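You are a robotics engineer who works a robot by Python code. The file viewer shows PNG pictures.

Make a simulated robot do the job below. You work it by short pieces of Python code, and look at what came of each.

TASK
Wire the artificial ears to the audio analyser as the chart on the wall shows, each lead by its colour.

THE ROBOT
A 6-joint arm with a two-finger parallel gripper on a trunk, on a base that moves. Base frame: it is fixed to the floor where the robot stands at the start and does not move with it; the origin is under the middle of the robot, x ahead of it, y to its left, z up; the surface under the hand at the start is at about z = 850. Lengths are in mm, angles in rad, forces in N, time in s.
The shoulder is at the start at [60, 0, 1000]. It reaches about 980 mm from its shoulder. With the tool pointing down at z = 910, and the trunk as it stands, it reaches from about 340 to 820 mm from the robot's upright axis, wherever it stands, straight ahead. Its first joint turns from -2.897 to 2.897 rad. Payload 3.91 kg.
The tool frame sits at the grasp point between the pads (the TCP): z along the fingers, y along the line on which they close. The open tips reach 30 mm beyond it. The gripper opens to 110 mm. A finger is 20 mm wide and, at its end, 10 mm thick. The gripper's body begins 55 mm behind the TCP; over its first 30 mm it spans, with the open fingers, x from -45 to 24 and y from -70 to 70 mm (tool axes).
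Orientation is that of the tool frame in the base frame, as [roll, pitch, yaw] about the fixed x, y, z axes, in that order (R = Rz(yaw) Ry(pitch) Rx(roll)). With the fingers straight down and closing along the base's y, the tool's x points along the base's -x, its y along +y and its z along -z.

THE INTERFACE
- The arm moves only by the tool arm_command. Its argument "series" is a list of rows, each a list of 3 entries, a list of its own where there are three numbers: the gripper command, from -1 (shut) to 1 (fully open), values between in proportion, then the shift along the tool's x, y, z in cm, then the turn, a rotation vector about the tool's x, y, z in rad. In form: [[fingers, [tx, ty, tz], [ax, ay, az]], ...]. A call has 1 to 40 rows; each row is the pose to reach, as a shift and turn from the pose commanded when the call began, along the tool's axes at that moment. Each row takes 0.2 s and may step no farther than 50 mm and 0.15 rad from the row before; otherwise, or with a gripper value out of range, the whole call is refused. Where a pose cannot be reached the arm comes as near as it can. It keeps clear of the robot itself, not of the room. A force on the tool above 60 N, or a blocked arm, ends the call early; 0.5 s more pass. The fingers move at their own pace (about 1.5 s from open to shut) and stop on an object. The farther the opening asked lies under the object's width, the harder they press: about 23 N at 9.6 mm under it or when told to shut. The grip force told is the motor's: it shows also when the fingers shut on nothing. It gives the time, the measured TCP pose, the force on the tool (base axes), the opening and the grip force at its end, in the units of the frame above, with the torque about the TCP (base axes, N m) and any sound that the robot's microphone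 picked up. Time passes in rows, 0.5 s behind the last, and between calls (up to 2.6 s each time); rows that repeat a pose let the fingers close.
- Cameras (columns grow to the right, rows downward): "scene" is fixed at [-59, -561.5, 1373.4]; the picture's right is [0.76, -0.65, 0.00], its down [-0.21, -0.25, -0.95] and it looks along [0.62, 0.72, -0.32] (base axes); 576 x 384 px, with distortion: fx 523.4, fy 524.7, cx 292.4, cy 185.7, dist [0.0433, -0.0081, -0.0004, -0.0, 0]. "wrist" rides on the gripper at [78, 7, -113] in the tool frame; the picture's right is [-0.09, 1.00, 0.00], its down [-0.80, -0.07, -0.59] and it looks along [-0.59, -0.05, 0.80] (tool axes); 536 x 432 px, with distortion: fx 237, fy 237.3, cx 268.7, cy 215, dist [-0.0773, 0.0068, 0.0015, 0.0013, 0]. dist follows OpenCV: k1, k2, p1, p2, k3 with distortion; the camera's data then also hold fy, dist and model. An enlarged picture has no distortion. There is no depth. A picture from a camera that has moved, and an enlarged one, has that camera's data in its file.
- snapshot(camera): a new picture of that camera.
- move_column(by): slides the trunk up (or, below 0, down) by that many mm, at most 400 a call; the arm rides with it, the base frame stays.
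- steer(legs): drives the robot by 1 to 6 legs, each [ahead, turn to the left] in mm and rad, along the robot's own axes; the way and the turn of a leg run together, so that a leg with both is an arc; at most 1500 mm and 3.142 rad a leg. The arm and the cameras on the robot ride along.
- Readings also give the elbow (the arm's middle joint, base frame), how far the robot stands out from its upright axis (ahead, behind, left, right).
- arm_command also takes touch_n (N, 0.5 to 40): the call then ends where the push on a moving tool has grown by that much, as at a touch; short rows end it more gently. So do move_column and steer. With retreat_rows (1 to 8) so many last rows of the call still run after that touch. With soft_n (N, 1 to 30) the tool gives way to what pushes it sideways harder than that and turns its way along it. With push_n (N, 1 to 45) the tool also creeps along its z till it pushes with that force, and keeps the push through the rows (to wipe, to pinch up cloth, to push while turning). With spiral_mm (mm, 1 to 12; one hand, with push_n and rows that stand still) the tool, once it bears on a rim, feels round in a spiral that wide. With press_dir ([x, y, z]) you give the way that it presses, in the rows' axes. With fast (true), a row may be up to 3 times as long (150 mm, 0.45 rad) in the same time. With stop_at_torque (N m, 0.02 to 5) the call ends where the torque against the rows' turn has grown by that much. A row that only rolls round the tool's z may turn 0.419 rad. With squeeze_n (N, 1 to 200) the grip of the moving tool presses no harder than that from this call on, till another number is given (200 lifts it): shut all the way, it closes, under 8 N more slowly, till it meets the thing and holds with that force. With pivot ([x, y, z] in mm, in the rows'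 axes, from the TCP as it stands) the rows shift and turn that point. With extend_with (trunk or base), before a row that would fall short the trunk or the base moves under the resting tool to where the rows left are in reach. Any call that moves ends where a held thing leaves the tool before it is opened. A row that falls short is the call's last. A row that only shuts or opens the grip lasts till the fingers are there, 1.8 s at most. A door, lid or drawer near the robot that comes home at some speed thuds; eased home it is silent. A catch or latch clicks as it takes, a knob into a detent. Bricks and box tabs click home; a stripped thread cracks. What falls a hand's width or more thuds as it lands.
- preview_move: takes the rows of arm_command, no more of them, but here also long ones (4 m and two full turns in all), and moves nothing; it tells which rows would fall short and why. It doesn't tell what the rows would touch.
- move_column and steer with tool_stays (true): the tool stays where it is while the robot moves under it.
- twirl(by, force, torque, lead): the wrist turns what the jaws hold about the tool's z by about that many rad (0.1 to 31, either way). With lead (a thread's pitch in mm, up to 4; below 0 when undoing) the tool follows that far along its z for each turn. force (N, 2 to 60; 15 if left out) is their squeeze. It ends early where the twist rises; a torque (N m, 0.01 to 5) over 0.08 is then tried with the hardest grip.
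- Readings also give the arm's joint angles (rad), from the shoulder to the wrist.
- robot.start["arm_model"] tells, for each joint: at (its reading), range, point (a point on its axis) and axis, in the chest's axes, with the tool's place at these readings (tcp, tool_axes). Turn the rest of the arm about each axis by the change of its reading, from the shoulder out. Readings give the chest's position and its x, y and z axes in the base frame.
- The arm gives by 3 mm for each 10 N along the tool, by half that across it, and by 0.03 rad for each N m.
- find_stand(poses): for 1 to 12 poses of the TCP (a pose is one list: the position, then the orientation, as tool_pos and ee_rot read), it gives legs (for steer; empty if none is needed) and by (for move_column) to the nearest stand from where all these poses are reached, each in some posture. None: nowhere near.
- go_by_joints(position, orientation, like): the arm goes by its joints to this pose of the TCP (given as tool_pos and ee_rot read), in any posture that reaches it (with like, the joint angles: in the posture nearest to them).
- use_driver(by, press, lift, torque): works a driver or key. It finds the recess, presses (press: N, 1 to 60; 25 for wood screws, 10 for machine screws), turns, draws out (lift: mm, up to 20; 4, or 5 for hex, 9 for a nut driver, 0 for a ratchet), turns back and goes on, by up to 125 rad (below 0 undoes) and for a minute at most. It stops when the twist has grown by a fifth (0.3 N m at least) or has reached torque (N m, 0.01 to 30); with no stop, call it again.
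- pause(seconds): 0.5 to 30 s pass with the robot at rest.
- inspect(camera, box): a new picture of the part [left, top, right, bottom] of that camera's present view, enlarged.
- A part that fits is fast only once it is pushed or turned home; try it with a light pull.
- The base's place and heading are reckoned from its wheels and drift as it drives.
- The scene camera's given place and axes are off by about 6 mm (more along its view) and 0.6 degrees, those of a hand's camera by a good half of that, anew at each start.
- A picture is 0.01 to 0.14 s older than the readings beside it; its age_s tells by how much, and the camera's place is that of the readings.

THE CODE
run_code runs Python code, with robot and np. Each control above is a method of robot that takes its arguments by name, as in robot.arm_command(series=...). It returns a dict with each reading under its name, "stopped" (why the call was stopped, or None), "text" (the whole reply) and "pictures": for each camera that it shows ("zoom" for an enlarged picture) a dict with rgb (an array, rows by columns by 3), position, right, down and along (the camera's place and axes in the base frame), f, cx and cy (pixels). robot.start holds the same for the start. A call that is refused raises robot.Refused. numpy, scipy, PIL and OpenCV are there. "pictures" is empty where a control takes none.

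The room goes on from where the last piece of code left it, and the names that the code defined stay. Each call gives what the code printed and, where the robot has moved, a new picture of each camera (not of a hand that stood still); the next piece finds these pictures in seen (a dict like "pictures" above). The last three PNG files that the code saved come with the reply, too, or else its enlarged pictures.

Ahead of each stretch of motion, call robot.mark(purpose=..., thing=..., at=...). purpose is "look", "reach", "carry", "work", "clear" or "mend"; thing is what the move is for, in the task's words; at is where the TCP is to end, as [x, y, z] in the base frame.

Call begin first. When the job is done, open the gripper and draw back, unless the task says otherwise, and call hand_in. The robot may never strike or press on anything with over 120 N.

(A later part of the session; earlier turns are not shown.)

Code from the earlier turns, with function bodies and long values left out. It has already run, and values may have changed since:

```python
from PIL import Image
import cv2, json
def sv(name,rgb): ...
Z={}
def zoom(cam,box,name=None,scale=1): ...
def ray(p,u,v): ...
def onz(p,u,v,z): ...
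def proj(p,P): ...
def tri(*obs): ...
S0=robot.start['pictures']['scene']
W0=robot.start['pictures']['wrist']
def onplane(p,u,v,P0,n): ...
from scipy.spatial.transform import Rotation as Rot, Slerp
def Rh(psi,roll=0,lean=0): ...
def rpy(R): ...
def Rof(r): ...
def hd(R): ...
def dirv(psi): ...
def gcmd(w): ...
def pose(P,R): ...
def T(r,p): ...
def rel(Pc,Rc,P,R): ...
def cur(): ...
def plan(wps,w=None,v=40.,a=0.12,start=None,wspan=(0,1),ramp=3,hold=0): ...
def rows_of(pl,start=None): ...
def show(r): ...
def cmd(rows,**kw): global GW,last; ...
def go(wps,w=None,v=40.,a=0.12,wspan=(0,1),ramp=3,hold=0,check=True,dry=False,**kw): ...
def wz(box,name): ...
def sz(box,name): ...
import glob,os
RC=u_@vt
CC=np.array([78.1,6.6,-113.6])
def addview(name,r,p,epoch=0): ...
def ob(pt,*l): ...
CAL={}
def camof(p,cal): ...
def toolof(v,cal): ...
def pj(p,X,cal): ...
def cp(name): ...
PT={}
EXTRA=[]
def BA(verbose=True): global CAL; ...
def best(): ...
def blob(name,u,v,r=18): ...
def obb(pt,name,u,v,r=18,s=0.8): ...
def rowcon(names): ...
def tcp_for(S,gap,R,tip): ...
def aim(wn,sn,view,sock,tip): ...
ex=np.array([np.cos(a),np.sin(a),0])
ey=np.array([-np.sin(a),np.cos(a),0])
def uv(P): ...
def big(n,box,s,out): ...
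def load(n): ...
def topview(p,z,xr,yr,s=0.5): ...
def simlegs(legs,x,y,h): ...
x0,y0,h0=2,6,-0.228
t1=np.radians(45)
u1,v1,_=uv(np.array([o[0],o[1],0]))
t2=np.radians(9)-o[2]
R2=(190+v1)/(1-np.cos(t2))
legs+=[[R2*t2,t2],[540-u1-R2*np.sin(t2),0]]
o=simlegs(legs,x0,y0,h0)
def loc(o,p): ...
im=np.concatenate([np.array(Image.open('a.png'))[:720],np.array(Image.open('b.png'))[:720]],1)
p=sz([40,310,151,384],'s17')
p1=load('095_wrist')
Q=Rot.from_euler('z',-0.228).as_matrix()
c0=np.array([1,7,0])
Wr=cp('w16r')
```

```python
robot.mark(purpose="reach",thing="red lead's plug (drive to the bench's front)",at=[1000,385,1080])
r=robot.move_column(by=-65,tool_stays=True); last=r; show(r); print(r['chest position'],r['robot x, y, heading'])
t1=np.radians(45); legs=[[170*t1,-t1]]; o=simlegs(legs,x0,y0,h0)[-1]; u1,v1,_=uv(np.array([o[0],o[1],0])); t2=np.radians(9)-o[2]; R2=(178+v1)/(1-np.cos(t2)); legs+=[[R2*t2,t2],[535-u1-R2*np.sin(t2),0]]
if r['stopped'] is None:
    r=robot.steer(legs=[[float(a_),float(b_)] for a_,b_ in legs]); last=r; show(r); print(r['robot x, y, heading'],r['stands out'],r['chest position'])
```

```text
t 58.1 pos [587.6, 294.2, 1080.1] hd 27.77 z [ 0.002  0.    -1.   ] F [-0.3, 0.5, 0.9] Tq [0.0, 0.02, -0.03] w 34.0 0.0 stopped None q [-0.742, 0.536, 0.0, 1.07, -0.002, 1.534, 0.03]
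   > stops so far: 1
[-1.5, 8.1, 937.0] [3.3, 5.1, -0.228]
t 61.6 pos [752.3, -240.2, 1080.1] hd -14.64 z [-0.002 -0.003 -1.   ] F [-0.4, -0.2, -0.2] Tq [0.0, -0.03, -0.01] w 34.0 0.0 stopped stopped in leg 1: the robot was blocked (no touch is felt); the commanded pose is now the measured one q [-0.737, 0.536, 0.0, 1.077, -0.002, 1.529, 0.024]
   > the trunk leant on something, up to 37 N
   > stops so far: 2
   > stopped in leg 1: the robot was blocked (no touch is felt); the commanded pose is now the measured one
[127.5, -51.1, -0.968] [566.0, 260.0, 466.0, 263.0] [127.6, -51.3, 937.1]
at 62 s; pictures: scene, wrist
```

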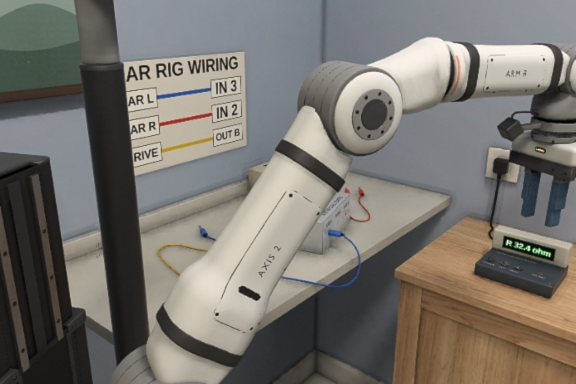

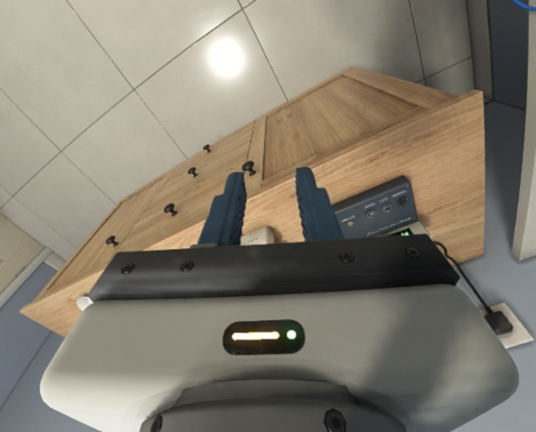

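```python
print(last['text'])
Sn=dict(seen['scene'],cam='scene'); o,Rm=camof(Sn,CAL); Sn.update(position=o,right=Rm[:,0],down=Rm[:,1],along=Rm[:,2])
x,y,h=last['robot x, y, heading']; Q=Rot.from_euler('z',h).as_matrix()
def inrob(P): return (Q.T@(P-np.array([x,y,0]))).round(0)
print('bench corner in robot',inrob(248*ex+7*ey))
for px in [(82,70),(123,70),(113,340),(147,340),(48,160),(85,320),(0,155)]:
    o,d=ray(Sn,*px); print(px,np.degrees(np.arctan2(d[1],d[0])).round(1),[inrob(o+d*s/np.hypot(d[0],d[1])).tolist() for s in (500,600,700)])
sz([0,200,276,384],'s18'); sz([280,190,400,290],'s18b'); sv('a.png',cv2.resize(seen['scene']['rgb'],None,fx=2,fy=2,interpolation=cv2.INTER_CUBIC)); sv('b.png',Z['s18']['rgb']); sv('c.png',Z['s18b']['rgb'])
```

```text
time: 61.6
tool_pos: [752.3, -240.2, 1080.1]
ee_rot: [-3.138, -0.001, 2.886]
wrist_force: [-0.4, -0.2, -0.2]
wrist_torque: [0.0, -0.03, -0.01]
grip_width: 34.0
finger_force: 0.0
joint angles: [-0.737, 0.536, 0.0, 1.077, -0.002, 1.529, 0.024]
elbow: [391.4, -156.0, 1260.5]
the trunk leant on something, up to 37 N
trunk travel left (down, up): [-363.0, 247.0]
robot x, y, heading: [127.5, -51.1, -0.968]
stands out: [566.0, 260.0, 466.0, 263.0]
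chest position: [127.6, -51.3, 937.1]
chest axes: [[0.5678, -0.8232, -0.0002], [0.8232, 0.5678, -0.0001], [0.0002, -0.0001, 1.0]]
stops so far: 2
stopped in leg 1: the robot was blocked (no touch is felt); the commanded pose is now the measured one
bench corner in robot [-14. 151.   0.]
(82, 70) 70.1 [[25.0, -37.0, 1319.0], [-33.0, 44.0, 1308.0], [-91.0, 125.0, 1296.0]]
(123, 70) 66.2 [[53.0, -19.0, 1318.0], [1.0, 66.0, 1307.0], [-52.0, 152.0, 1295.0]]
(113, 340) 70.3 [[24.0, -39.0, 1044.0], [-35.0, 43.0, 977.0], [-93.0, 124.0, 911.0]]
(147, 340) 66.5 [[51.0, -20.0, 1036.0], [-2.0, 65.0, 968.0], [-55.0, 150.0, 899.0]]
(48, 160) 74.4 [[-4.0, -60.0, 1242.0], [-68.0, 17.0, 1215.0], [-132.0, 94.0, 1188.0]]
(85, 320) 73.1 [[5.0, -53.0, 1074.0], [-57.0, 25.0, 1014.0], [-120.0, 104.0, 953.0]]
(0, 155) 78.4 [[-31.0, -84.0, 1251.0], [-100.0, -12.0, 1226.0], [-169.0, 60.0, 1201.0]]
at 62 s; pictures: a.png, b.png, c.png
```

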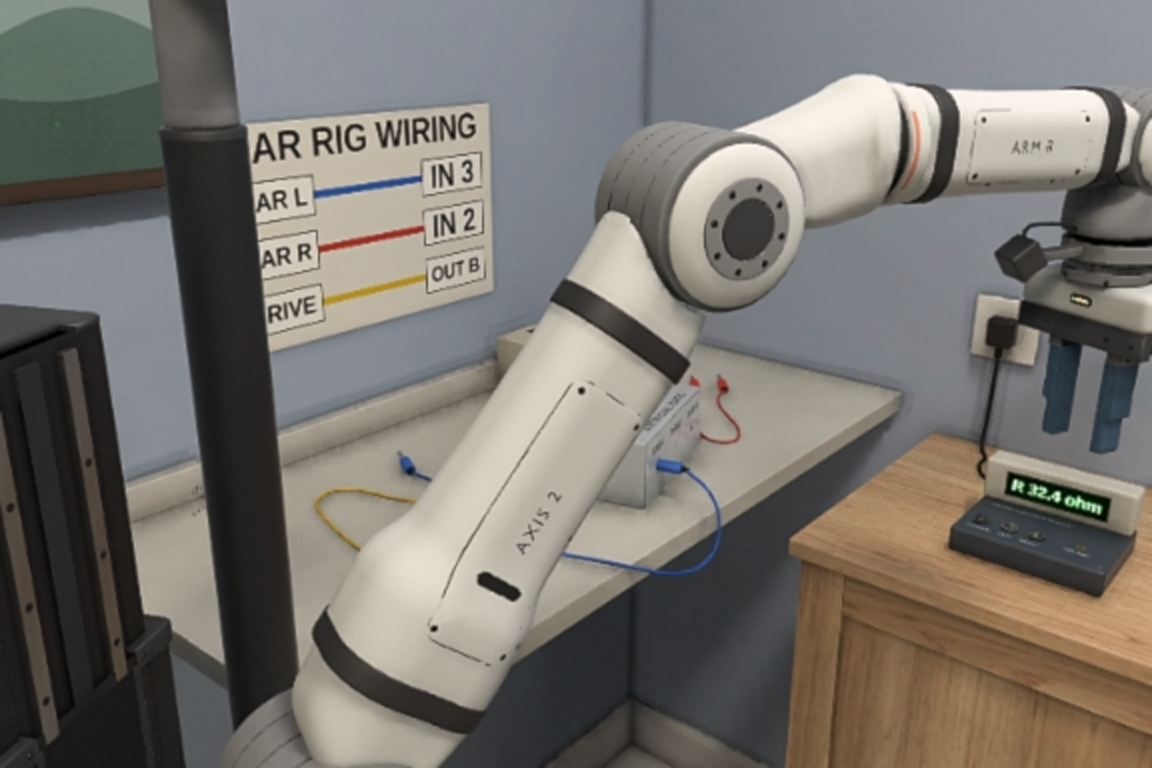

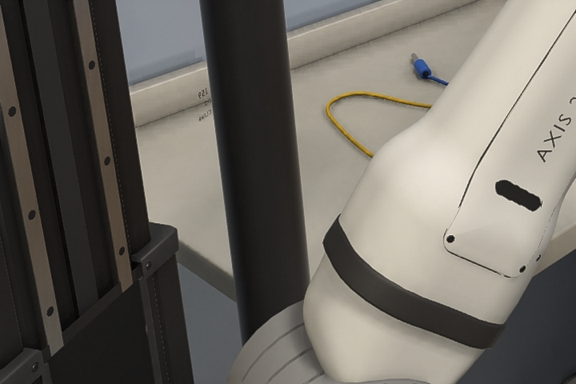

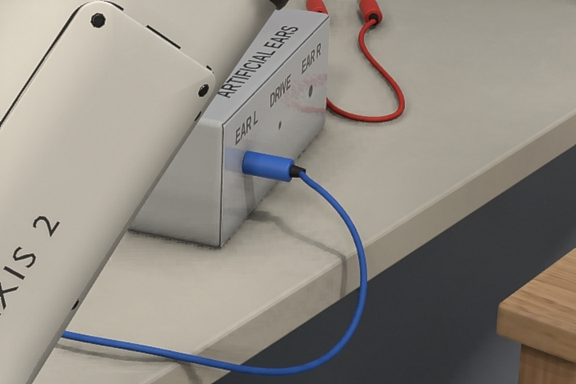

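```python
sz([500,160,576,236],'s18f'); p=wz([400,40,536,280],'w18'); p['view']='v18'; addview('v18',last,p)
print(pj(Z['s18f'],T(last,[[10,17.5,30],[10,-17.5,30],[-10,-17.5,30],[-10,-27,30]]),CAL))
print(pj(Z['w18'],np.array([[826.557,85.574,799.727],1230*ex+10*ey+[0,0,850],867*ex-49*ey]),CAL))
```

```text
[[241.158 287.885]
 [334.346 326.915]
 [378.648 315.823]
 [405.264 326.682]]
[[383.907 103.847]
 [451.57  391.037]
 [150.573  84.522]]
at 62 s; pictures: 138_zoom.png, 139_zoom.png
```

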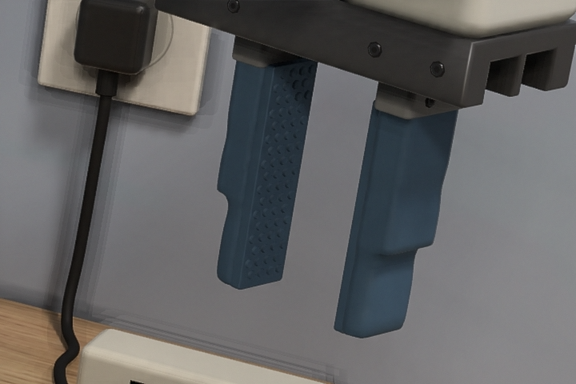

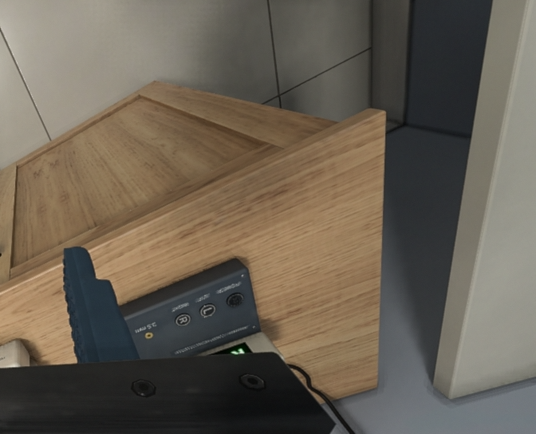

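```python
from scipy.optimize import differential_evolution
Pn=np.array([127.5,-51.1,0]); u0,v0=Pn@ex,Pn@ey; hb=-0.968-np.radians(9)
def sim(legs,piv):
    x=u0+piv*np.cos(hb); y=v0+piv*np.sin(hb); h=hb; out=[]
    for a_,t_ in legs:
        hs=h+t_*(np.arange(20)+.5)/20; xs=x+np.cumsum(a_/20*np.cos(hs)); ys=y+np.cumsum(a_/20*np.sin(hs)); he=hs+t_/40
        out.append(np.stack([xs-piv*np.cos(he),ys-piv*np.sin(he),he],1)); x,y,h=xs[-1],ys[-1],he[-1]
    return np.concatenate(out)
def at(o,p): return np.stack([o[:,0]+p[0]*np.cos(o[:,2])-p[1]*np.sin(o[:,2]),o[:,1]+p[0]*np.sin(o[:,2])+p[1]*np.cos(o[:,2])],1)
def db(q): return np.hypot(np.maximum(246-q[:,0],0),np.maximum(8-q[:,1],0))
parts={'mastA':((-62,121),30),'mastB':((-73,138),24),'mastC':((-80,148),24),'j1':((60,0),80),'colF':((-100,100),0),'colR':((-240,100),0)}
def clear(legs,piv,skip=6):
    o=sim(legs,piv); return {k:(db(at(o,p))-r_)[skip:].min() for k,(p,r_) in parts.items()},min(at(o,(-260,-263))[:,0].min(),at(o,(-260,263))[:,0].min()),max(at(o,(260,-263))[:,0].max(),at(o,(260,263))[:,0].max()),o[-1]
def mk(x,vend=-212):
    a1,t1,a2=x; t3=-hb-t1; legs=[[a1,t1],[a2,0]]; o=sim(legs,38)[-1]; pu,pv=o[0]+38*np.cos(o[2]),o[1]+38*np.sin(o[2])
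    R3=(pv-vend)/(1-np.cos(t3)); return legs+[[R3*t3,t3],[535+38-pu-R3*np.sin(t3),0]]
def cost(x):
    L_=mk(x)
    if L_[2][0]<0 or L_[3][0]<0: return 1e3+abs(min(L_[2][0],L_[3][0]))
    c,rear,front,_=clear(L_,38); return -min(c.values())+max(0,-325-rear)+max(0,front-805)
s=differential_evolution(cost,[(-100,250),(0.1,1.0),(0,400)],seed=1,tol=1e-3,maxiter=60); L_=mk(s.x); print(np.array(L_),s.fun)
for piv in (38,20,0): print(piv,clear(L_,piv))
for x in [(70,0.6,150),(90,0.6,120),(60,0.55,120),(100,0.65,150),(40,0.5,120)]:
    L2=mk(x); print(np.array(L2).round(2).tolist(),[round(min(clear(L2,p_)[0].values())) for p_ in (38,20,0)],clear(L2,38)[1:3])
```

```text
[[167.139   1.   ]
 [ 18.599   0.   ]
 [178.7     0.125]
 [112.028   0.   ]] -34.5479063163132
38 ({'mastA': np.float64(34.68723135802624), 'mastB': np.float64(36.5456885097031), 'mastC': np.float64(34.5479063163132), 'j1': np.float64(106.11964706036562), 'colF': np.float64(106.42534233770115), 'colR': np.float64(120.00001825252218)}, np.float64(-238.12303713166705), np.float64(795.0002911362128), array([ 535., -212.,   -0.]))
20 ({'mastA': np.float64(29.486761292374638), 'mastB': np.float64(27.736732903327322), 'mastC': np.float64(18.320265338350247), 'j1': np.float64(101.01796337852602), 'colF': np.float64(91.8027889692506), 'colR': np.float64(103.758583566889)}, np.float64(-235.78340591769484), np.float64(805.2404071581941), array([ 545.24 , -195.759,   -0.   ]))
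0 ({'mastA': np.float64(20.434912396679287), 'mastB': np.float64(10.07777388944612), 'mastC': np.float64(0.593855815502419), 'j1': np.float64(95.43801432109314), 'colF': np.float64(73.73657548185682), 'colR': np.float64(85.71254502729656)}, np.float64(-233.8634421656996), np.float64(816.6183138492845), array([ 556.618, -177.713,   -0.   ]))
[[70.0, 0.6], [150.0, 0.0], [-72.31, 0.53], [331.13, 0.0]] [2, -8, -19] (np.float64(-243.03933621988944), np.float64(794.998017350762))
[[90.0, 0.6], [120.0, 0.0], [-70.11, 0.53], [341.62, 0.0]] [8, -2, -14] (np.float64(-239.62239579341067), np.float64(794.9980777603869))
[[60.0, 0.55], [120.0, 0.0], [-8.89, 0.58], [307.29, 0.0]] [0, -10, -20] (np.float64(-243.93981704249643), np.float64(794.999710256416))
[[100.0, 0.65], [150.0, 0.0], [-136.43, 0.48], [368.2, 0.0]] [11, 0, -12] (np.float64(-239.2364063481818), np.float64(794.9969116670259))
[[40.0, 0.5], [120.0, 0.0], [22.12, 0.63], [295.29, 0.0]] [-5, -14, -22] (np.float64(-247.86144526122155), np.float64(795.0008428136143))
at 62 s; pictures: none, as the robot has not moved
```

```python
robot.mark(purpose="mend",thing="base, round the bench's corner toward the red lead",at=[1000,385,1080])
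print(clear([[115,0.6]],38,0),clear([[115,0.6]],0,0))
r=robot.steer(legs=[[115,0.6]]); last=r; show(r); print(r['robot x, y, heading'],r['chest position'])
def setpose(r):
    global u0,v0,hb
    Pn=np.array([*( (np.array(r['robot x, y, heading'][:2])+np.array(r['chest position'][:2]))/2),0]); u0,v0=Pn@ex,Pn@ey; hb=r['robot x, y, heading'][2]-np.radians(9); print('u,v,h',u0,v0,hb)
setpose(r); print(clear([[0.01,0]],38,0)[0])
```

```text
({'mastA': np.float64(17.358003620430935), 'mastB': np.float64(13.28333584100983), 'mastC': np.float64(7.599518389865551), 'j1': np.float64(89.38933367046988), 'colF': np.float64(83.42933863170205), 'colR': np.float64(147.54593390573524)}, np.float64(-236.3059113540362), np.float64(535.1136880490461), array([ 178.303, -168.876,   -0.525])) ({'mastA': np.float64(16.336905047264565), 'mastB': np.float64(12.262237267843432), 'mastC': np.float64(6.57841981669921), 'j1': np.float64(88.38195514413303), 'colF': np.float64(82.40824005853568), 'colR': np.float64(146.5248353325689)}, np.float64(-232.83002703021612), np.float64(551.6125037480185), array([ 194.802, -153.637,   -0.525]))
t 63.6 pos [760.0, -235.0, 1081.4] hd -13.56 z [ 0.001 -0.001 -1.   ] F [-0.6, -0.6, 0.7] Tq [0.01, 0.0, 0.04] w 34.0 0.0 stopped stopped in leg 1: the robot was blocked (no touch is felt); the commanded pose is now the measured one q [-0.735, 0.534, 0.0, 1.075, -0.002, 1.531, 0.023]
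   > the trunk leant on something, up to 21 N
   > stops so far: 3
   > stopped in leg 1: the robot was blocked (no touch is felt); the commanded pose is now the measured one
[130.5, -52.1, -0.95] [129.9, -57.5, 938.1]
u,v,h 120.02441326128226 -74.4930884128516 -1.1070796326794896
{'mastA': np.float64(15.480236458570118), 'mastB': np.float64(11.195528722913537), 'mastC': np.float64(5.382493494547248), 'j1': np.float64(88.4260179450456), 'colF': np.float64(81.25902328232507), 'colR': np.float64(143.87757732760042)}
at 64 s; pictures: scene, wrist
```

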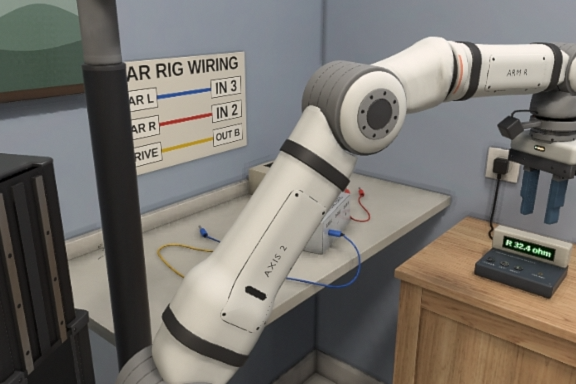

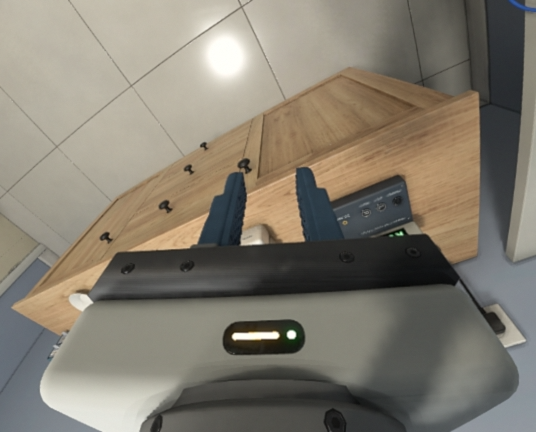

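```python
robot.mark(purpose="look",thing="robot's trunk against the bench's corner",at=[470,-60,1250])
r=go([([620,-160,1190],Rh(68)),([470,-60,1250],Rh(150))],v=40,a=0.14)
if r is not None:
    print(r['robot x, y, heading'],r['chest position']); sv('a.png',cv2.resize(robot.snapshot(camera='wrist')['pictures']['wrist']['rgb'],None,fx=2,fy=2,interpolation=cv2.INTER_CUBIC))
```

```text
t 68.9 pos [469.0, -60.1, 1249.6] hd 150.21 z [ 0.003 -0.003 -1.   ] F [0.5, 1.0, 0.3] Tq [0.06, -0.03, -0.01] w 34.0 0.0 stopped None q [-1.101, -0.211, 0.0, 1.562, -0.003, 1.789, -2.471]
   > joints allow a turn about the tool's z of: [5.411, -0.524]
   > the trunk leant on something, up to 16 N
   > stops so far: 3
[130.5, -52.1, -0.95] [129.9, -57.2, 938.1]
at 69 s; pictures: scene, wrist, a.png
```

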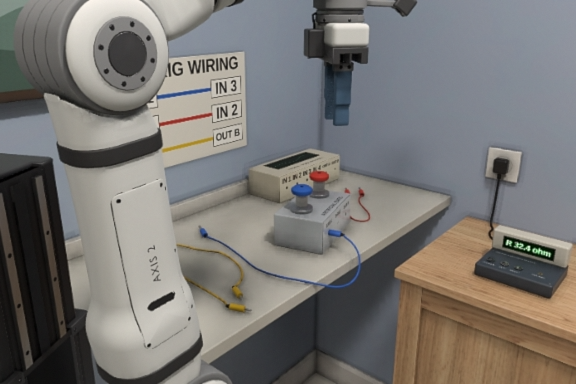

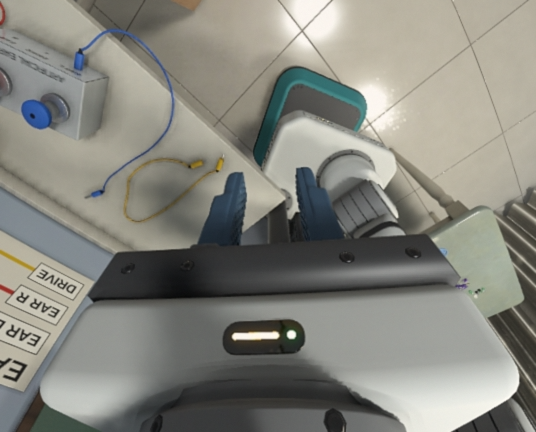

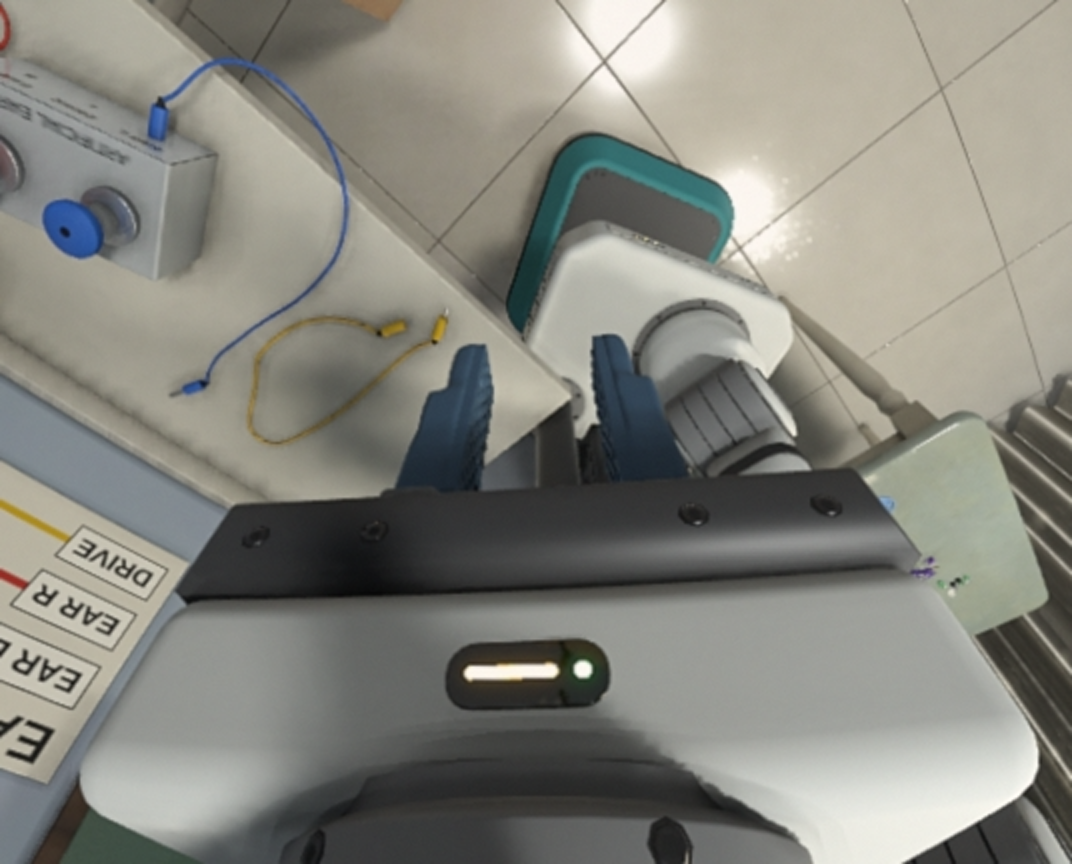

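```python
p=wz([250,175,325,245],'w19m'); p['view']='v19'; addview('v19',last,p); wz([376,130,536,330],'w19t')['view']='v19'; wz([230,60,420,230],'w19c')['view']='v19'
```

```text
at 69 s; pictures: 146_zoom.png, 147_zoom.png, 148_zoom.png
```

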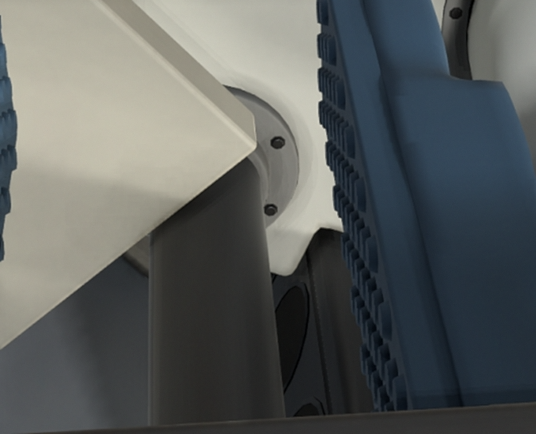

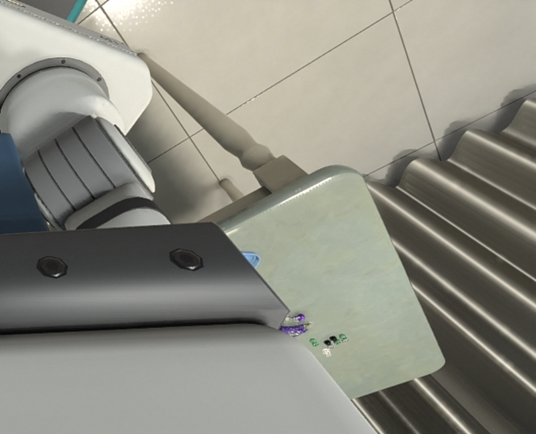

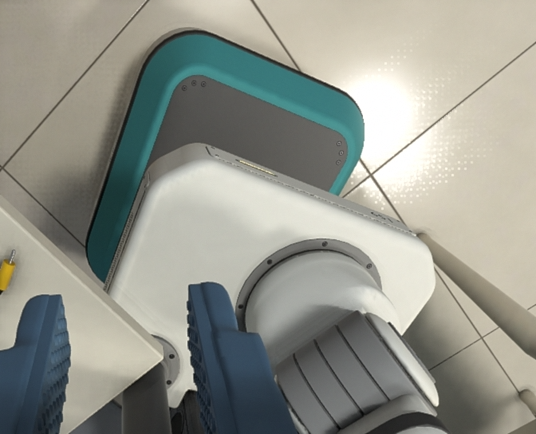

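```python
x,y,h=130.2,-54.6,-0.95; Q=Rot.from_euler('z',h).as_matrix()
M=cp('w19m'); C=cp('w19c'); Tt=cp('w19t')
print('bench corner',uv(onz(M,256,146,850)),inrob(onz(M,256,146,850)),'underside',[uv(onz(M,254,115,z)) for z in (815,820,825)])
az=[]
for px in [(149,300),(149,420),(273,300),(285,415)]:
    o,d=ray(M,*px); az.append(np.arctan2(d[1],d[0])); print(px,np.degrees(az[-1]))
oc=o[:2]; am=np.mean(az); ha=abs(np.mean(az[:2])-np.mean(az[2:]))/2
os_=camof(dict(S0,cam='scene'),CAL)[0][:2]; as_=np.radians(68.25-0.35)
s=np.linalg.solve(np.array([[np.cos(am),-np.cos(as_)],[np.sin(am),-np.sin(as_)]]),os_-oc); Pm=np.r_[oc+s[0]*np.array([np.cos(am),np.sin(am)]),0]
print('mast',uv(Pm),inrob(Pm),'radius',s[0]*np.sin(ha),s[1]*np.sin(np.radians(1.92)))
for px in [(155,180),(205,157),(415,238),(433,258),(432,292),(110,295)]: print('chest',inrob(onz(C,*px,778)))
for px in [(140,75),(185,30),(345,85),(364,125),(86,255)]: print('base',[inrob(onz(C,*px,z)).tolist() for z in (130,200)])
f=onz(Tt,142,54,0); print('foot',uv(f),'foot2',uv(onz(Tt,225,182,0)))
for z in (600,680,750): print(z,[uv(onz(Tt,*px,z)).tolist() for px in [(275,165),(352,165),(446,368),(225,232),(355,398)]])
```

```text
bench corner [249.   5. 850.] [-13. 151. 850.] underside [array([244.,   8., 815.]), array([246.,   7., 820.]), array([248.,   5., 825.])]
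(149, 300) 145.07468886712914
(149, 420) 145.11547264109748
(273, 300) 152.89685493634462
(285, 415) 152.8925828098442
mast [219.  59.   0.] [-75. 148.   0.] radius 25.92546066091117 23.70199321665139
chest [137. 217. 778.]
chest [174. 179. 778.]
chest [176. -65. 778.]
chest [164. -97. 778.]
chest [ 130. -122.  778.]
chest [  3. 218. 778.]
base [[155.0, 224.0, 130.0], [162.0, 229.0, 200.0]]
base [[250.0, 172.0, 130.0], [252.0, 180.0, 200.0]]
base [[273.0, -152.0, 130.0], [273.0, -127.0, 200.0]]
base [[225.0, -227.0, 130.0], [228.0, -197.0, 200.0]]
base [[-222.0, 212.0, 130.0], [-194.0, 217.0, 200.0]]
foot [-355. -376.    0.] foot2 [-1018.  -374.     0.]
600 [[-372.0, -380.0, 600.0], [-478.0, -492.0, 600.0], [-1467.0, -501.0, 600.0], [-485.0, -238.0, 600.0], [-1470.0, -265.0, 600.0]]
680 [[-279.0, -360.0, 680.0], [-374.0, -460.0, 680.0], [-1260.0, -468.0, 680.0], [-381.0, -233.0, 680.0], [-1263.0, -256.0, 680.0]]
750 [[-198.0, -342.0, 750.0], [-284.0, -432.0, 750.0], [-1078.0, -439.0, 750.0], [-289.0, -228.0, 750.0], [-1081.0, -249.0, 750.0]]
at 69 s; pictures: none, as the robot has not moved
```

```python
parts={'mast':((-75,148),26),'j1':((60,0),75),'colF':((-100,100),0),'colR':((-240,100),0)}
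def mk2(x,vend=-212):
    t1,b,t2,a2=x; legs=[[0,t1],[-b,0],[0,-t2],[a2,0]]; o=sim(legs,38)[-1]; t3=-o[2]; pu,pv=o[0]+38*np.cos(o[2]),o[1]+38*np.sin(o[2])
    R3=(pv-vend)/(1-np.cos(t3)); return legs+[[R3*t3,t3],[535+38-pu-R3*np.sin(t3),0]]
for x in [(1.2,65,1.08,40),(1.2,65,1.08,70),(1.35,65,1.2,50),(1.1,62,1.05,60)]:
    L2=mk2(x); c=clear(L2,38,20); print(np.array(L2).round(2).tolist(),{k:round(v) for k,v in c[0].items()},round(c[1]),round(c[2]))
robot.mark(purpose="mend",thing="base: mast off the bench's end",at=[245,210,1250])
r=robot.steer(legs=[[0,1.25]]); last=r; show(r); print(r['robot x, y, heading'],r['chest position']); setpose(r); print(clear([[0.01,0]],38,0)[0])
```

```text
[[0.0, 1.2], [-65.0, 0.0], [0.0, -1.08], [40.0, 0.0], [140.98, 0.99], [359.47, 0.0]] {'mast': 46, 'j1': 71, 'colF': 120, 'colR': 120} -325 795
[[0.0, 1.2], [-65.0, 0.0], [0.0, -1.08], [70.0, 0.0], [85.94, 0.99], [389.47, 0.0]] {'mast': 46, 'j1': 71, 'colF': 120, 'colR': 120} -325 795
[[0.0, 1.35], [-65.0, 0.0], [0.0, -1.2], [50.0, 0.0], [106.09, 0.96], [379.66, 0.0]] {'mast': 46, 'j1': 69, 'colF': 120, 'colR': 120} -324 795
[[0.0, 1.1], [-62.0, 0.0], [0.0, -1.05], [60.0, 0.0], [107.46, 1.06], [379.95, 0.0]] {'mast': 42, 'j1': 72, 'colF': 120, 'colR': 120} -322 795
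t 72.8 pos [241.5, 273.9, 1248.3] hd -138.75 z [ 0.001  0.    -1.   ] F [-0.7, -0.4, 0.7] Tq [-0.03, -0.01, -0.02] w 34.0 0.1 stopped None q [-1.1, -0.209, 0.0, 1.562, -0.002, 1.789, -2.47]
   > stops so far: 3
[129.0, -46.4, 0.288] [130.0, -45.9, 936.2]
u,v,h 120.68618954546369 -65.8400801411755 0.13092036732051032
{'mast': np.float64(192.98296817320448), 'j1': np.float64(18.213272769089514), 'colF': np.float64(237.50278118172287), 'colR': np.float64(376.3529261242823)}
at 73 s; pictures: scene, wrist
```

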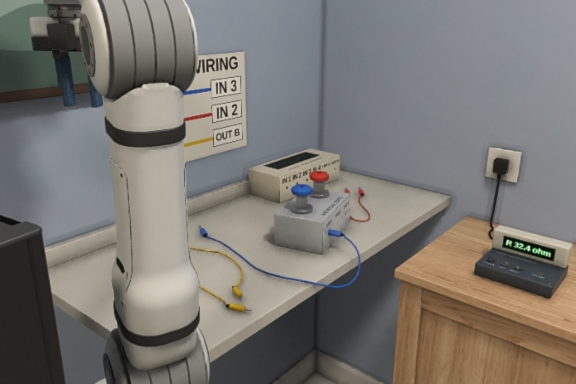

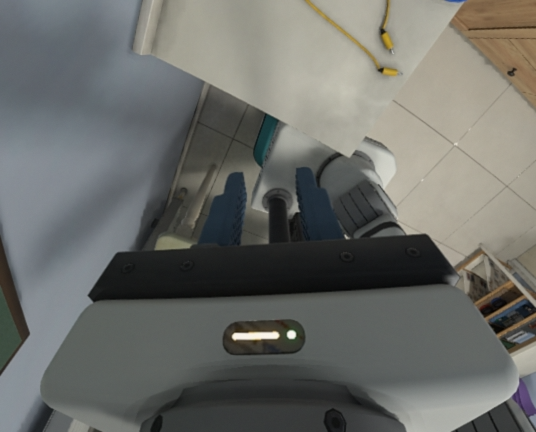

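```python
legs=[[-76,0],[0,float(-np.radians(63)-hb)]]
print(clear(legs+[[160,0]],0,0))
robot.mark(purpose="mend",thing="base: wider line round the bench's corner",at=[370,-80,1250])
r=robot.steer(legs=legs); last=r; show(r); print(r['robot x, y, heading'],r['chest position']); setpose(r)
d=(v0+215)/np.sin(-hb); print(d,clear([[d,0],[0,-hb],[400,0]],0,0))
```

```text
({'mast': np.float64(42.906677052356926), 'j1': np.float64(21.26072478556425), 'colF': np.float64(116.87280404183427), 'colR': np.float64(147.88200238302946)}, np.float64(-324.48622597308577), np.float64(470.3473109294479), array([ 117.975, -218.323,   -1.1  ]))
t 77.5 pos [388.1, -74.5, 1248.7] hd 149.98 z [-0.    -0.001 -1.   ] F [-1.0, -1.0, 0.4] Tq [-0.02, -0.01, -0.03] w 34.0 0.1 stopped None q [-1.098, -0.209, 0.0, 1.56, -0.002, 1.789, -2.471]
   > stops so far: 3
[46.5, -66.6, -0.953] [48.4, -70.3, 936.8]
u,v,h 36.15787262923549 -75.03008227989612 -1.1100796326794895
156.26280042627997 ({'mast': np.float64(48.99999999999994), 'j1': np.float64(147.99999999999994), 'colF': np.float64(122.99999999999994), 'colR': np.float64(122.99999999999994)}, np.float64(-311.5399972807637), np.float64(765.630780517784), array([ 505.631, -215.   ,    0.   ]))
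at 78 s; pictures: scene, wrist
```

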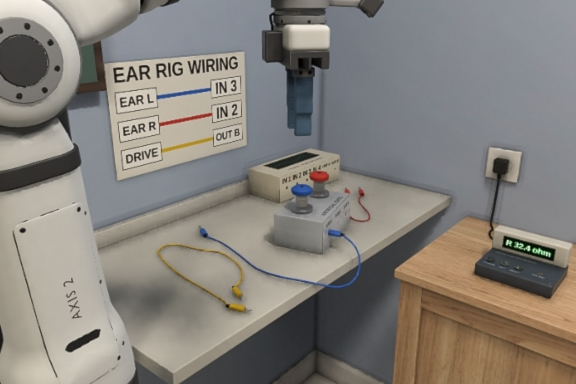

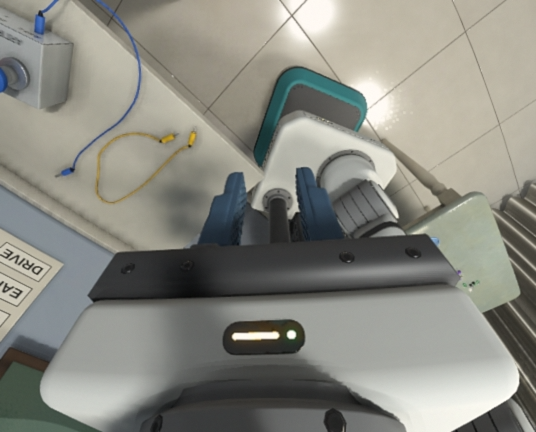

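```python
robot.mark(purpose="reach",thing="red lead's plug (drive to the bench's front)",at=[1000,385,1000])
r=robot.steer(legs=[[158,0],[0,float(-hb)]]); last=r; show(r); print(r['robot x, y, heading'],r['chest position']); setpose(r)
print(clear([[535-u0,0]],0,0))
p=wz([150,40,430,260],'w20'); p['view']='v20'; addview('v20',last,p)
print(pj(p,np.array([248*ex+7*ey+[0,0,850]]),CAL))
```

```text
t 82.5 pos [294.4, 110.4, 1249.0] hd -146.54 z [ 0.    -0.002 -1.   ] F [0.7, 0.3, 0.1] Tq [-0.01, 0.0, -0.01] w 34.0 0.1 stopped None q [-1.096, -0.209, 0.0, 1.56, 0.0, 1.791, -2.473]
   > stops so far: 3
[138.3, -187.4, 0.157] [138.6, -188.6, 936.8]
u,v,h 107.3357713278334 -207.34375971670588 -7.963267948965513e-05
({'mast': np.float64(41.354815759218866), 'j1': np.float64(140.3553488871532), 'colF': np.float64(115.35623039488254), 'colR': np.float64(115.35529863429028)}, np.float64(-131.30195987666403), np.float64(795.020941214319), array([ 535.   , -207.378,   -0.   ]))
[[253.959 195.955]]
at 83 s; pictures: scene, wrist, 154_zoom.png
```

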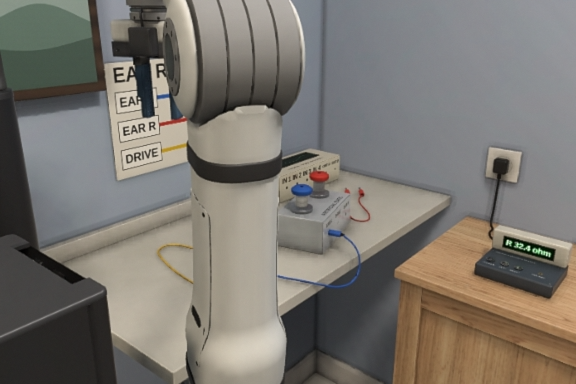

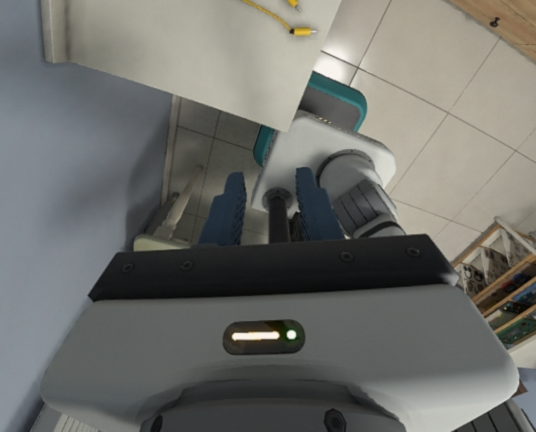

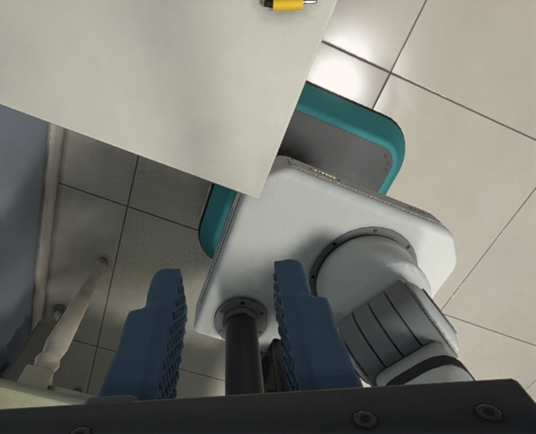

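```python
print('corner seen',uv(onz(cp('w20'),259,197,850)))
r=robot.steer(legs=[[float(528-u0),0]]); last=r; show(r); print(r['robot x, y, heading'],r['chest position']); setpose(r)
```

```text
corner seen [249.   1. 850.]
t 85.5 pos [708.1, 180.7, 1248.9] hd -145.62 z [ 0.001 -0.002 -1.   ] F [-0.5, -0.5, -0.3] Tq [-0.02, -0.03, 0.0] w 34.0 0.1 stopped None q [-1.096, -0.209, 0.0, 1.56, 0.0, 1.791, -2.473]
   > stops so far: 3
[561.5, -123.6, 0.177] [557.7, -122.0, 937.4]
u,v,h 533.5002430900987 -208.8288548615961 0.019920367320510335
at 86 s; pictures: scene, wrist
```

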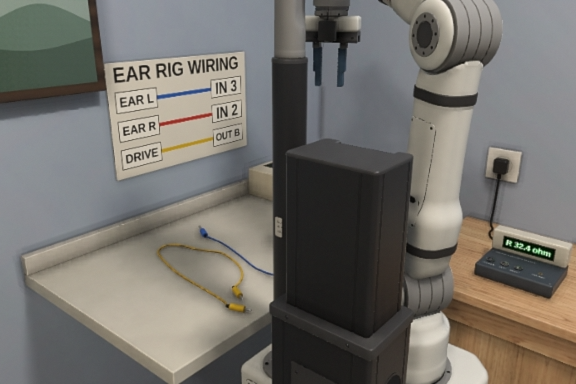

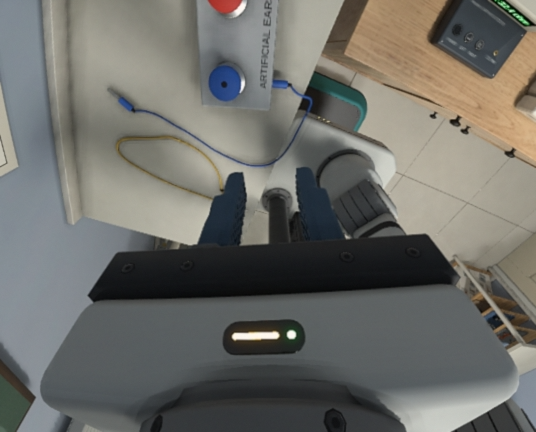

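```python
def newview(name,epoch):
    p=robot.snapshot(camera='wrist')['pictures']['wrist']; addview(name,last,p,epoch); globals()['CV']=name; return p
def wzz(box,name):
    p=wz(box,name); p['view']=CV; return p
def around(X,name,half=40):
    # zoom on the world point X
    p=dict(W0); Pv,Rv=toolof(CV,CAL); p.update(position=Pv+Rv@(CC+CAL['w'][:3])); Rm=Rv@RC@Rot.from_rotvec(CAL['w'][3:]).as_matrix(); p.update(right=Rm[:,0],down=Rm[:,1],along=Rm[:,2])
    u,v=proj(p,X)[0]; hv=half*0.8; u=np.clip(u,half,536-half); v=np.clip(v,hv,432-hv)
    return wzz([int(u-half),int(v-hv),int(u+half),int(v+hv)],name)
newview('v21',1); wzz([180,0,320,115],'w21')
print(pj(Z['w21'],np.array([PT['capB'],PT['capR'],PT['eBLt'],PT['eFLb']]),CAL))
robot.mark(purpose="reach",thing="red lead's plug",at=[1008,404,882])
r=go([([860,280,1160],Rh(125)),([1000,395,985],Rh(50))],w=34,v=40,a=0.14)
newview('v22',1); wzz([200,90,330,195],'w22')
```

```text
[[169.601 354.646]
 [154.236   5.41 ]
 [101.891 419.572]
 [324.031 404.118]]
t 90.9 pos [1001.0, 394.9, 982.8] hd 49.94 z [-0.  0. -1.] F [-0.2, -0.5, -0.5] Tq [-0.01, 0.03, 0.01] w 34.0 0.0 stopped None q [-0.752, 0.635, 0.0, 1.168, 0.0, 1.339, 0.051]
   > joints allow a turn about the tool's z of: [2.967, -2.967]
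   > stops so far: 3
at 91 s; pictures: scene, wrist, 159_zoom.png, 163_zoom.png
```

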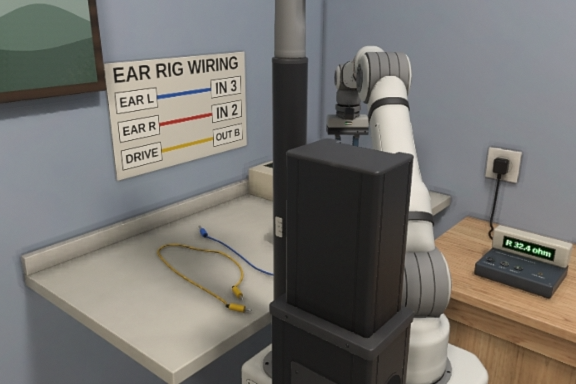

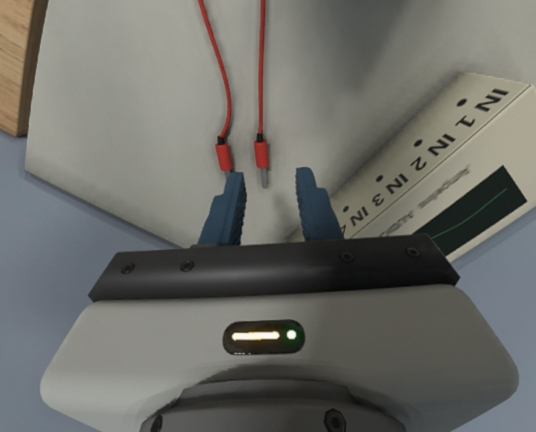

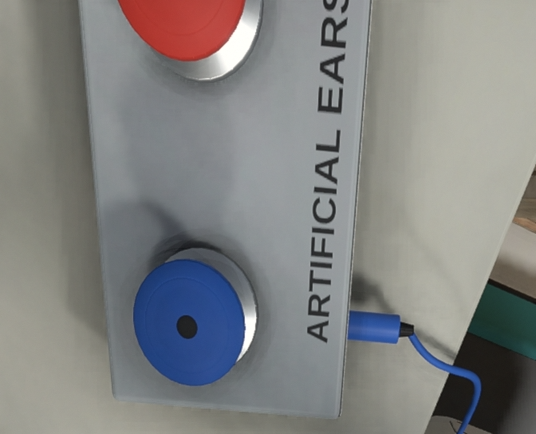

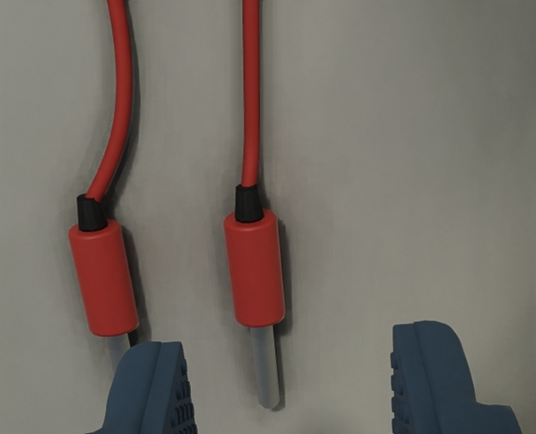

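```python
wzz([385,85,485,165],'w22a'); wzz([325,160,405,225],'w22b')
EP=1
def cur():
    P=np.array(last['tool_pos'],float); R=Rof(last); e=CAL.get('e%d'%EP,np.zeros(4)); Q=Rot.from_euler('z',e[3]).as_matrix(); c=np.array([850,300,850.])
    return Q@(P-c)+c+e[:3],Q@R
obb('capB','w21',187,327,18,1.5); ob('eBLt',('w21',114,397,3))
ob('R1tail',('w22',246,188,2)); ob('R1tip',('w22',269,406,2)); ob('R2tail',('w22',88,198,2))
for n in ('w22a','w22b'): print(pj(Z[n],np.array([PT[k] for k in ('IN1','IN2','IN3','IN4')]),CAL))
```

```text
[[ 498.744   53.976]
 [ 242.39   278.681]
 [  37.185  458.847]
 [-131.168  606.316]]
[[1107.019 -488.842]
 [ 742.551 -169.37 ]
 [ 450.803   86.779]
 [ 211.448  296.442]]
at 91 s; pictures: 165_zoom.png, 166_zoom.png
```

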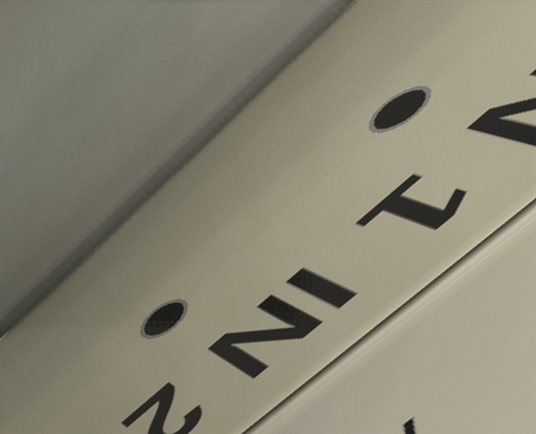

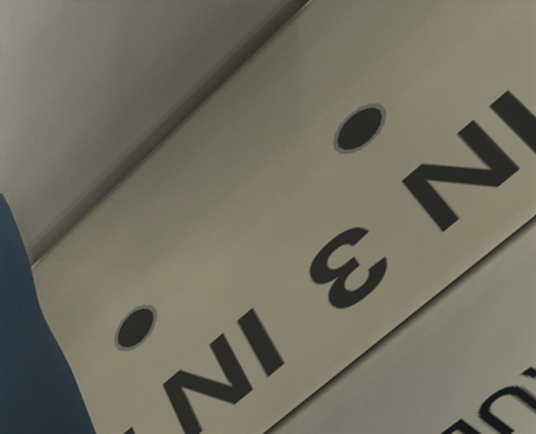

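```python
obb('IN1','w22a',400,109,36,1.0); obb('IN2','w22a',164,319,30,1.0); obb('IN3','w22b',360,128,32,1.0); obb('IN4','w22b',136,328,30,1.0)
EXTRA.append(lambda X,c:[(X['R1tail'][2]-X['B1tail'][2])/0.3,(X['R1tip'][2]-X['B1tip'][2])/0.3])
BA(['EARL','DRIVE','EARR','IN1','IN2','IN3','OUTB','R1tip','R1tail','R2tip','R2tail','B1tail'])
d=PT['OUTB']-PT['IN1']; print('an face',np.degrees(np.arctan2(d[1],d[0])),np.linalg.norm(d))
ax=PT['R1tip']-PT['R1tail']; print(np.linalg.norm(ax),np.degrees(np.arctan2(ax[1],ax[0])))
Pv,Rv=toolof('v22',CAL); print(Pv,hd(Rv),cur()[0])
```

```text
R1tip w3a [-2.667  2.048]
   OUTA w10a [2.11  0.199]
cost 26.61724022689279 136
s [ 0.918 -1.566  3.967] [-0.386  0.654 -0.137] +- [1.759 1.824 1.668] [0.075 0.098 0.086]
w [ 0.12  -0.981 -0.859] [ 0.259 -0.02  -0.217] +- [0.394 0.28  0.548] [0.087 0.089 0.076]
fing [0.079 0.278 0.029] [] +- [0.138 0.151 0.296] []
e1 [-13.292   2.379   0.758] [0.056] +- [1.115 1.039 0.774] [0.159]
B1tail [480.597 380.315 856.673] [0.445 0.51  0.685]
DRIVE [773.108 217.987 888.648] [0.634 0.753 0.781]
EARL [718.717 192.507 888.674] [0.541 0.697 0.775]
EARR [827.496 243.492 888.651] [0.767 0.843 0.786]
IN1 [840.608 481.271 888.824] [0.994 1.075 0.777]
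IN2 [886.248 488.479 888.832] [1.05  1.126 0.784]
IN3 [931.81  495.758 888.809] [1.119 1.186 0.784]
OUTB [1069.597  517.347  888.848] [1.445 1.442 0.788]
R1tail [993.374 387.61  856.704] [1.236 1.233 0.74 ]
R1tip [1034.051  435.778  856.737] [1.373 1.387 0.748]
R2tail [1023.707  361.061  856.746] [1.293 1.203 0.73 ]
R2tip [1063.622  409.792  856.81 ] [2.296 1.609 0.747]
an face 8.953184383567093 231.81343823840857
63.04596771621461 49.820117373529705
[988.14  397.587 983.4  ] 50.004033871179686 [987.614 397.427 983.558]
at 91 s; pictures: none, as the robot has not moved
```

```python
def grasp(tail,psi,zax,view,w=34,back=19.5,dz=25.0):
    G=np.array(tail,float)+back*dirv(psi); G[2]=zax+dz; st=toolof(view,CAL)
    pl=plan([(G+[0,0,30],Rh(psi)),(G,Rh(psi))],w=w,v=30,start=st,ramp=3,hold=1)
    return cmd(rows_of(pl,st))
robot.mark(purpose="reach",thing="red lead's plug",at=[1019,400,882])
grasp(PT['R1tail'],49.8,856.7,'v22')
newview('v23',1); wzz([225,145,315,245],'w23')
```

```text
t 92.8 pos [1017.8, 401.0, 881.6] hd 49.94 z [-0.  0. -1.] F [0.5, 0.9, -0.4] Tq [0.02, 0.01, 0.02] w 34.0 0.0 stopped None q [-0.735, 0.744, 0.0, 1.255, 0.0, 1.143, 0.031]
   > joints allow a turn about the tool's z of: [2.967, -2.967]
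   > stops so far: 3
at 93 s; pictures: scene, wrist, 169_zoom.png
```

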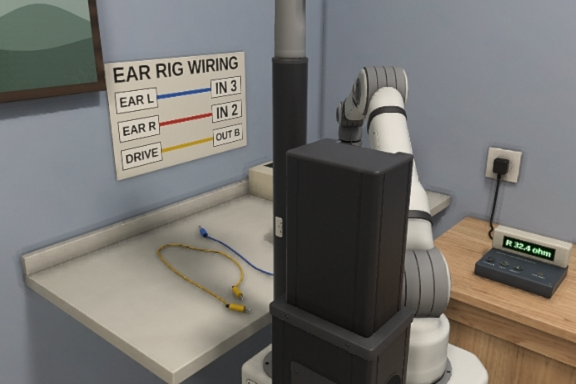

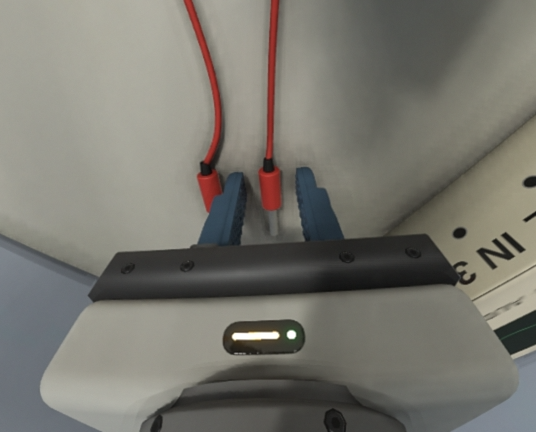

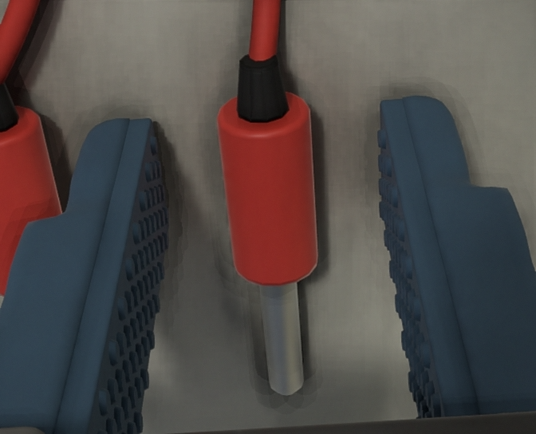

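```python
wzz([425,205,505,269],'w23a'); print(pj(Z['w23a'],PT['IN3'],CAL))
r=cmd([[-1,[0,0,0],[0,0,0]]]); newview('v23g',1); wzz([225,145,315,245],'w23g')
Pv,Rv=toolof('v23g',CAL); print(Pv,Rv.T@(PT['R1tip']-Pv))
def tooltip(name,u,v,z):
    p=cp(name); Pv,Rv=toolof(Z[name]['view'],CAL); return Rv.T@(onplane(p,u,v,Pv+Rv[:,2]*z,Rv[:,2])-Pv)
print('blue ref',tooltip('w10g',289,397,25.6),tooltip('w10g',257,54,25.6))
```

```text
[[206.868 186.473]]
t 93.6 pos [1019.0, 398.9, 882.7] hd 49.71 z [-0.    -0.001 -1.   ] F [0.0, -0.1, -0.7] Tq [0.0, -0.03, 0.0] w 12.7 23.1 stopped None q [-0.735, 0.744, 0.0, 1.253, 0.0, 1.147, 0.037]
   > mean force: [0.13, 0.11, -0.1]
   > joints allow a turn about the tool's z of: [2.967, -2.967]
   > stops so far: 3
[1005.29   401.79   883.386] [-44.573  -0.037  26.568]
blue ref [-45.564  -0.335  25.6  ] [20.437 -0.369 25.6  ]
at 94 s; pictures: scene, wrist, 171_zoom.png, 174_zoom.png
```

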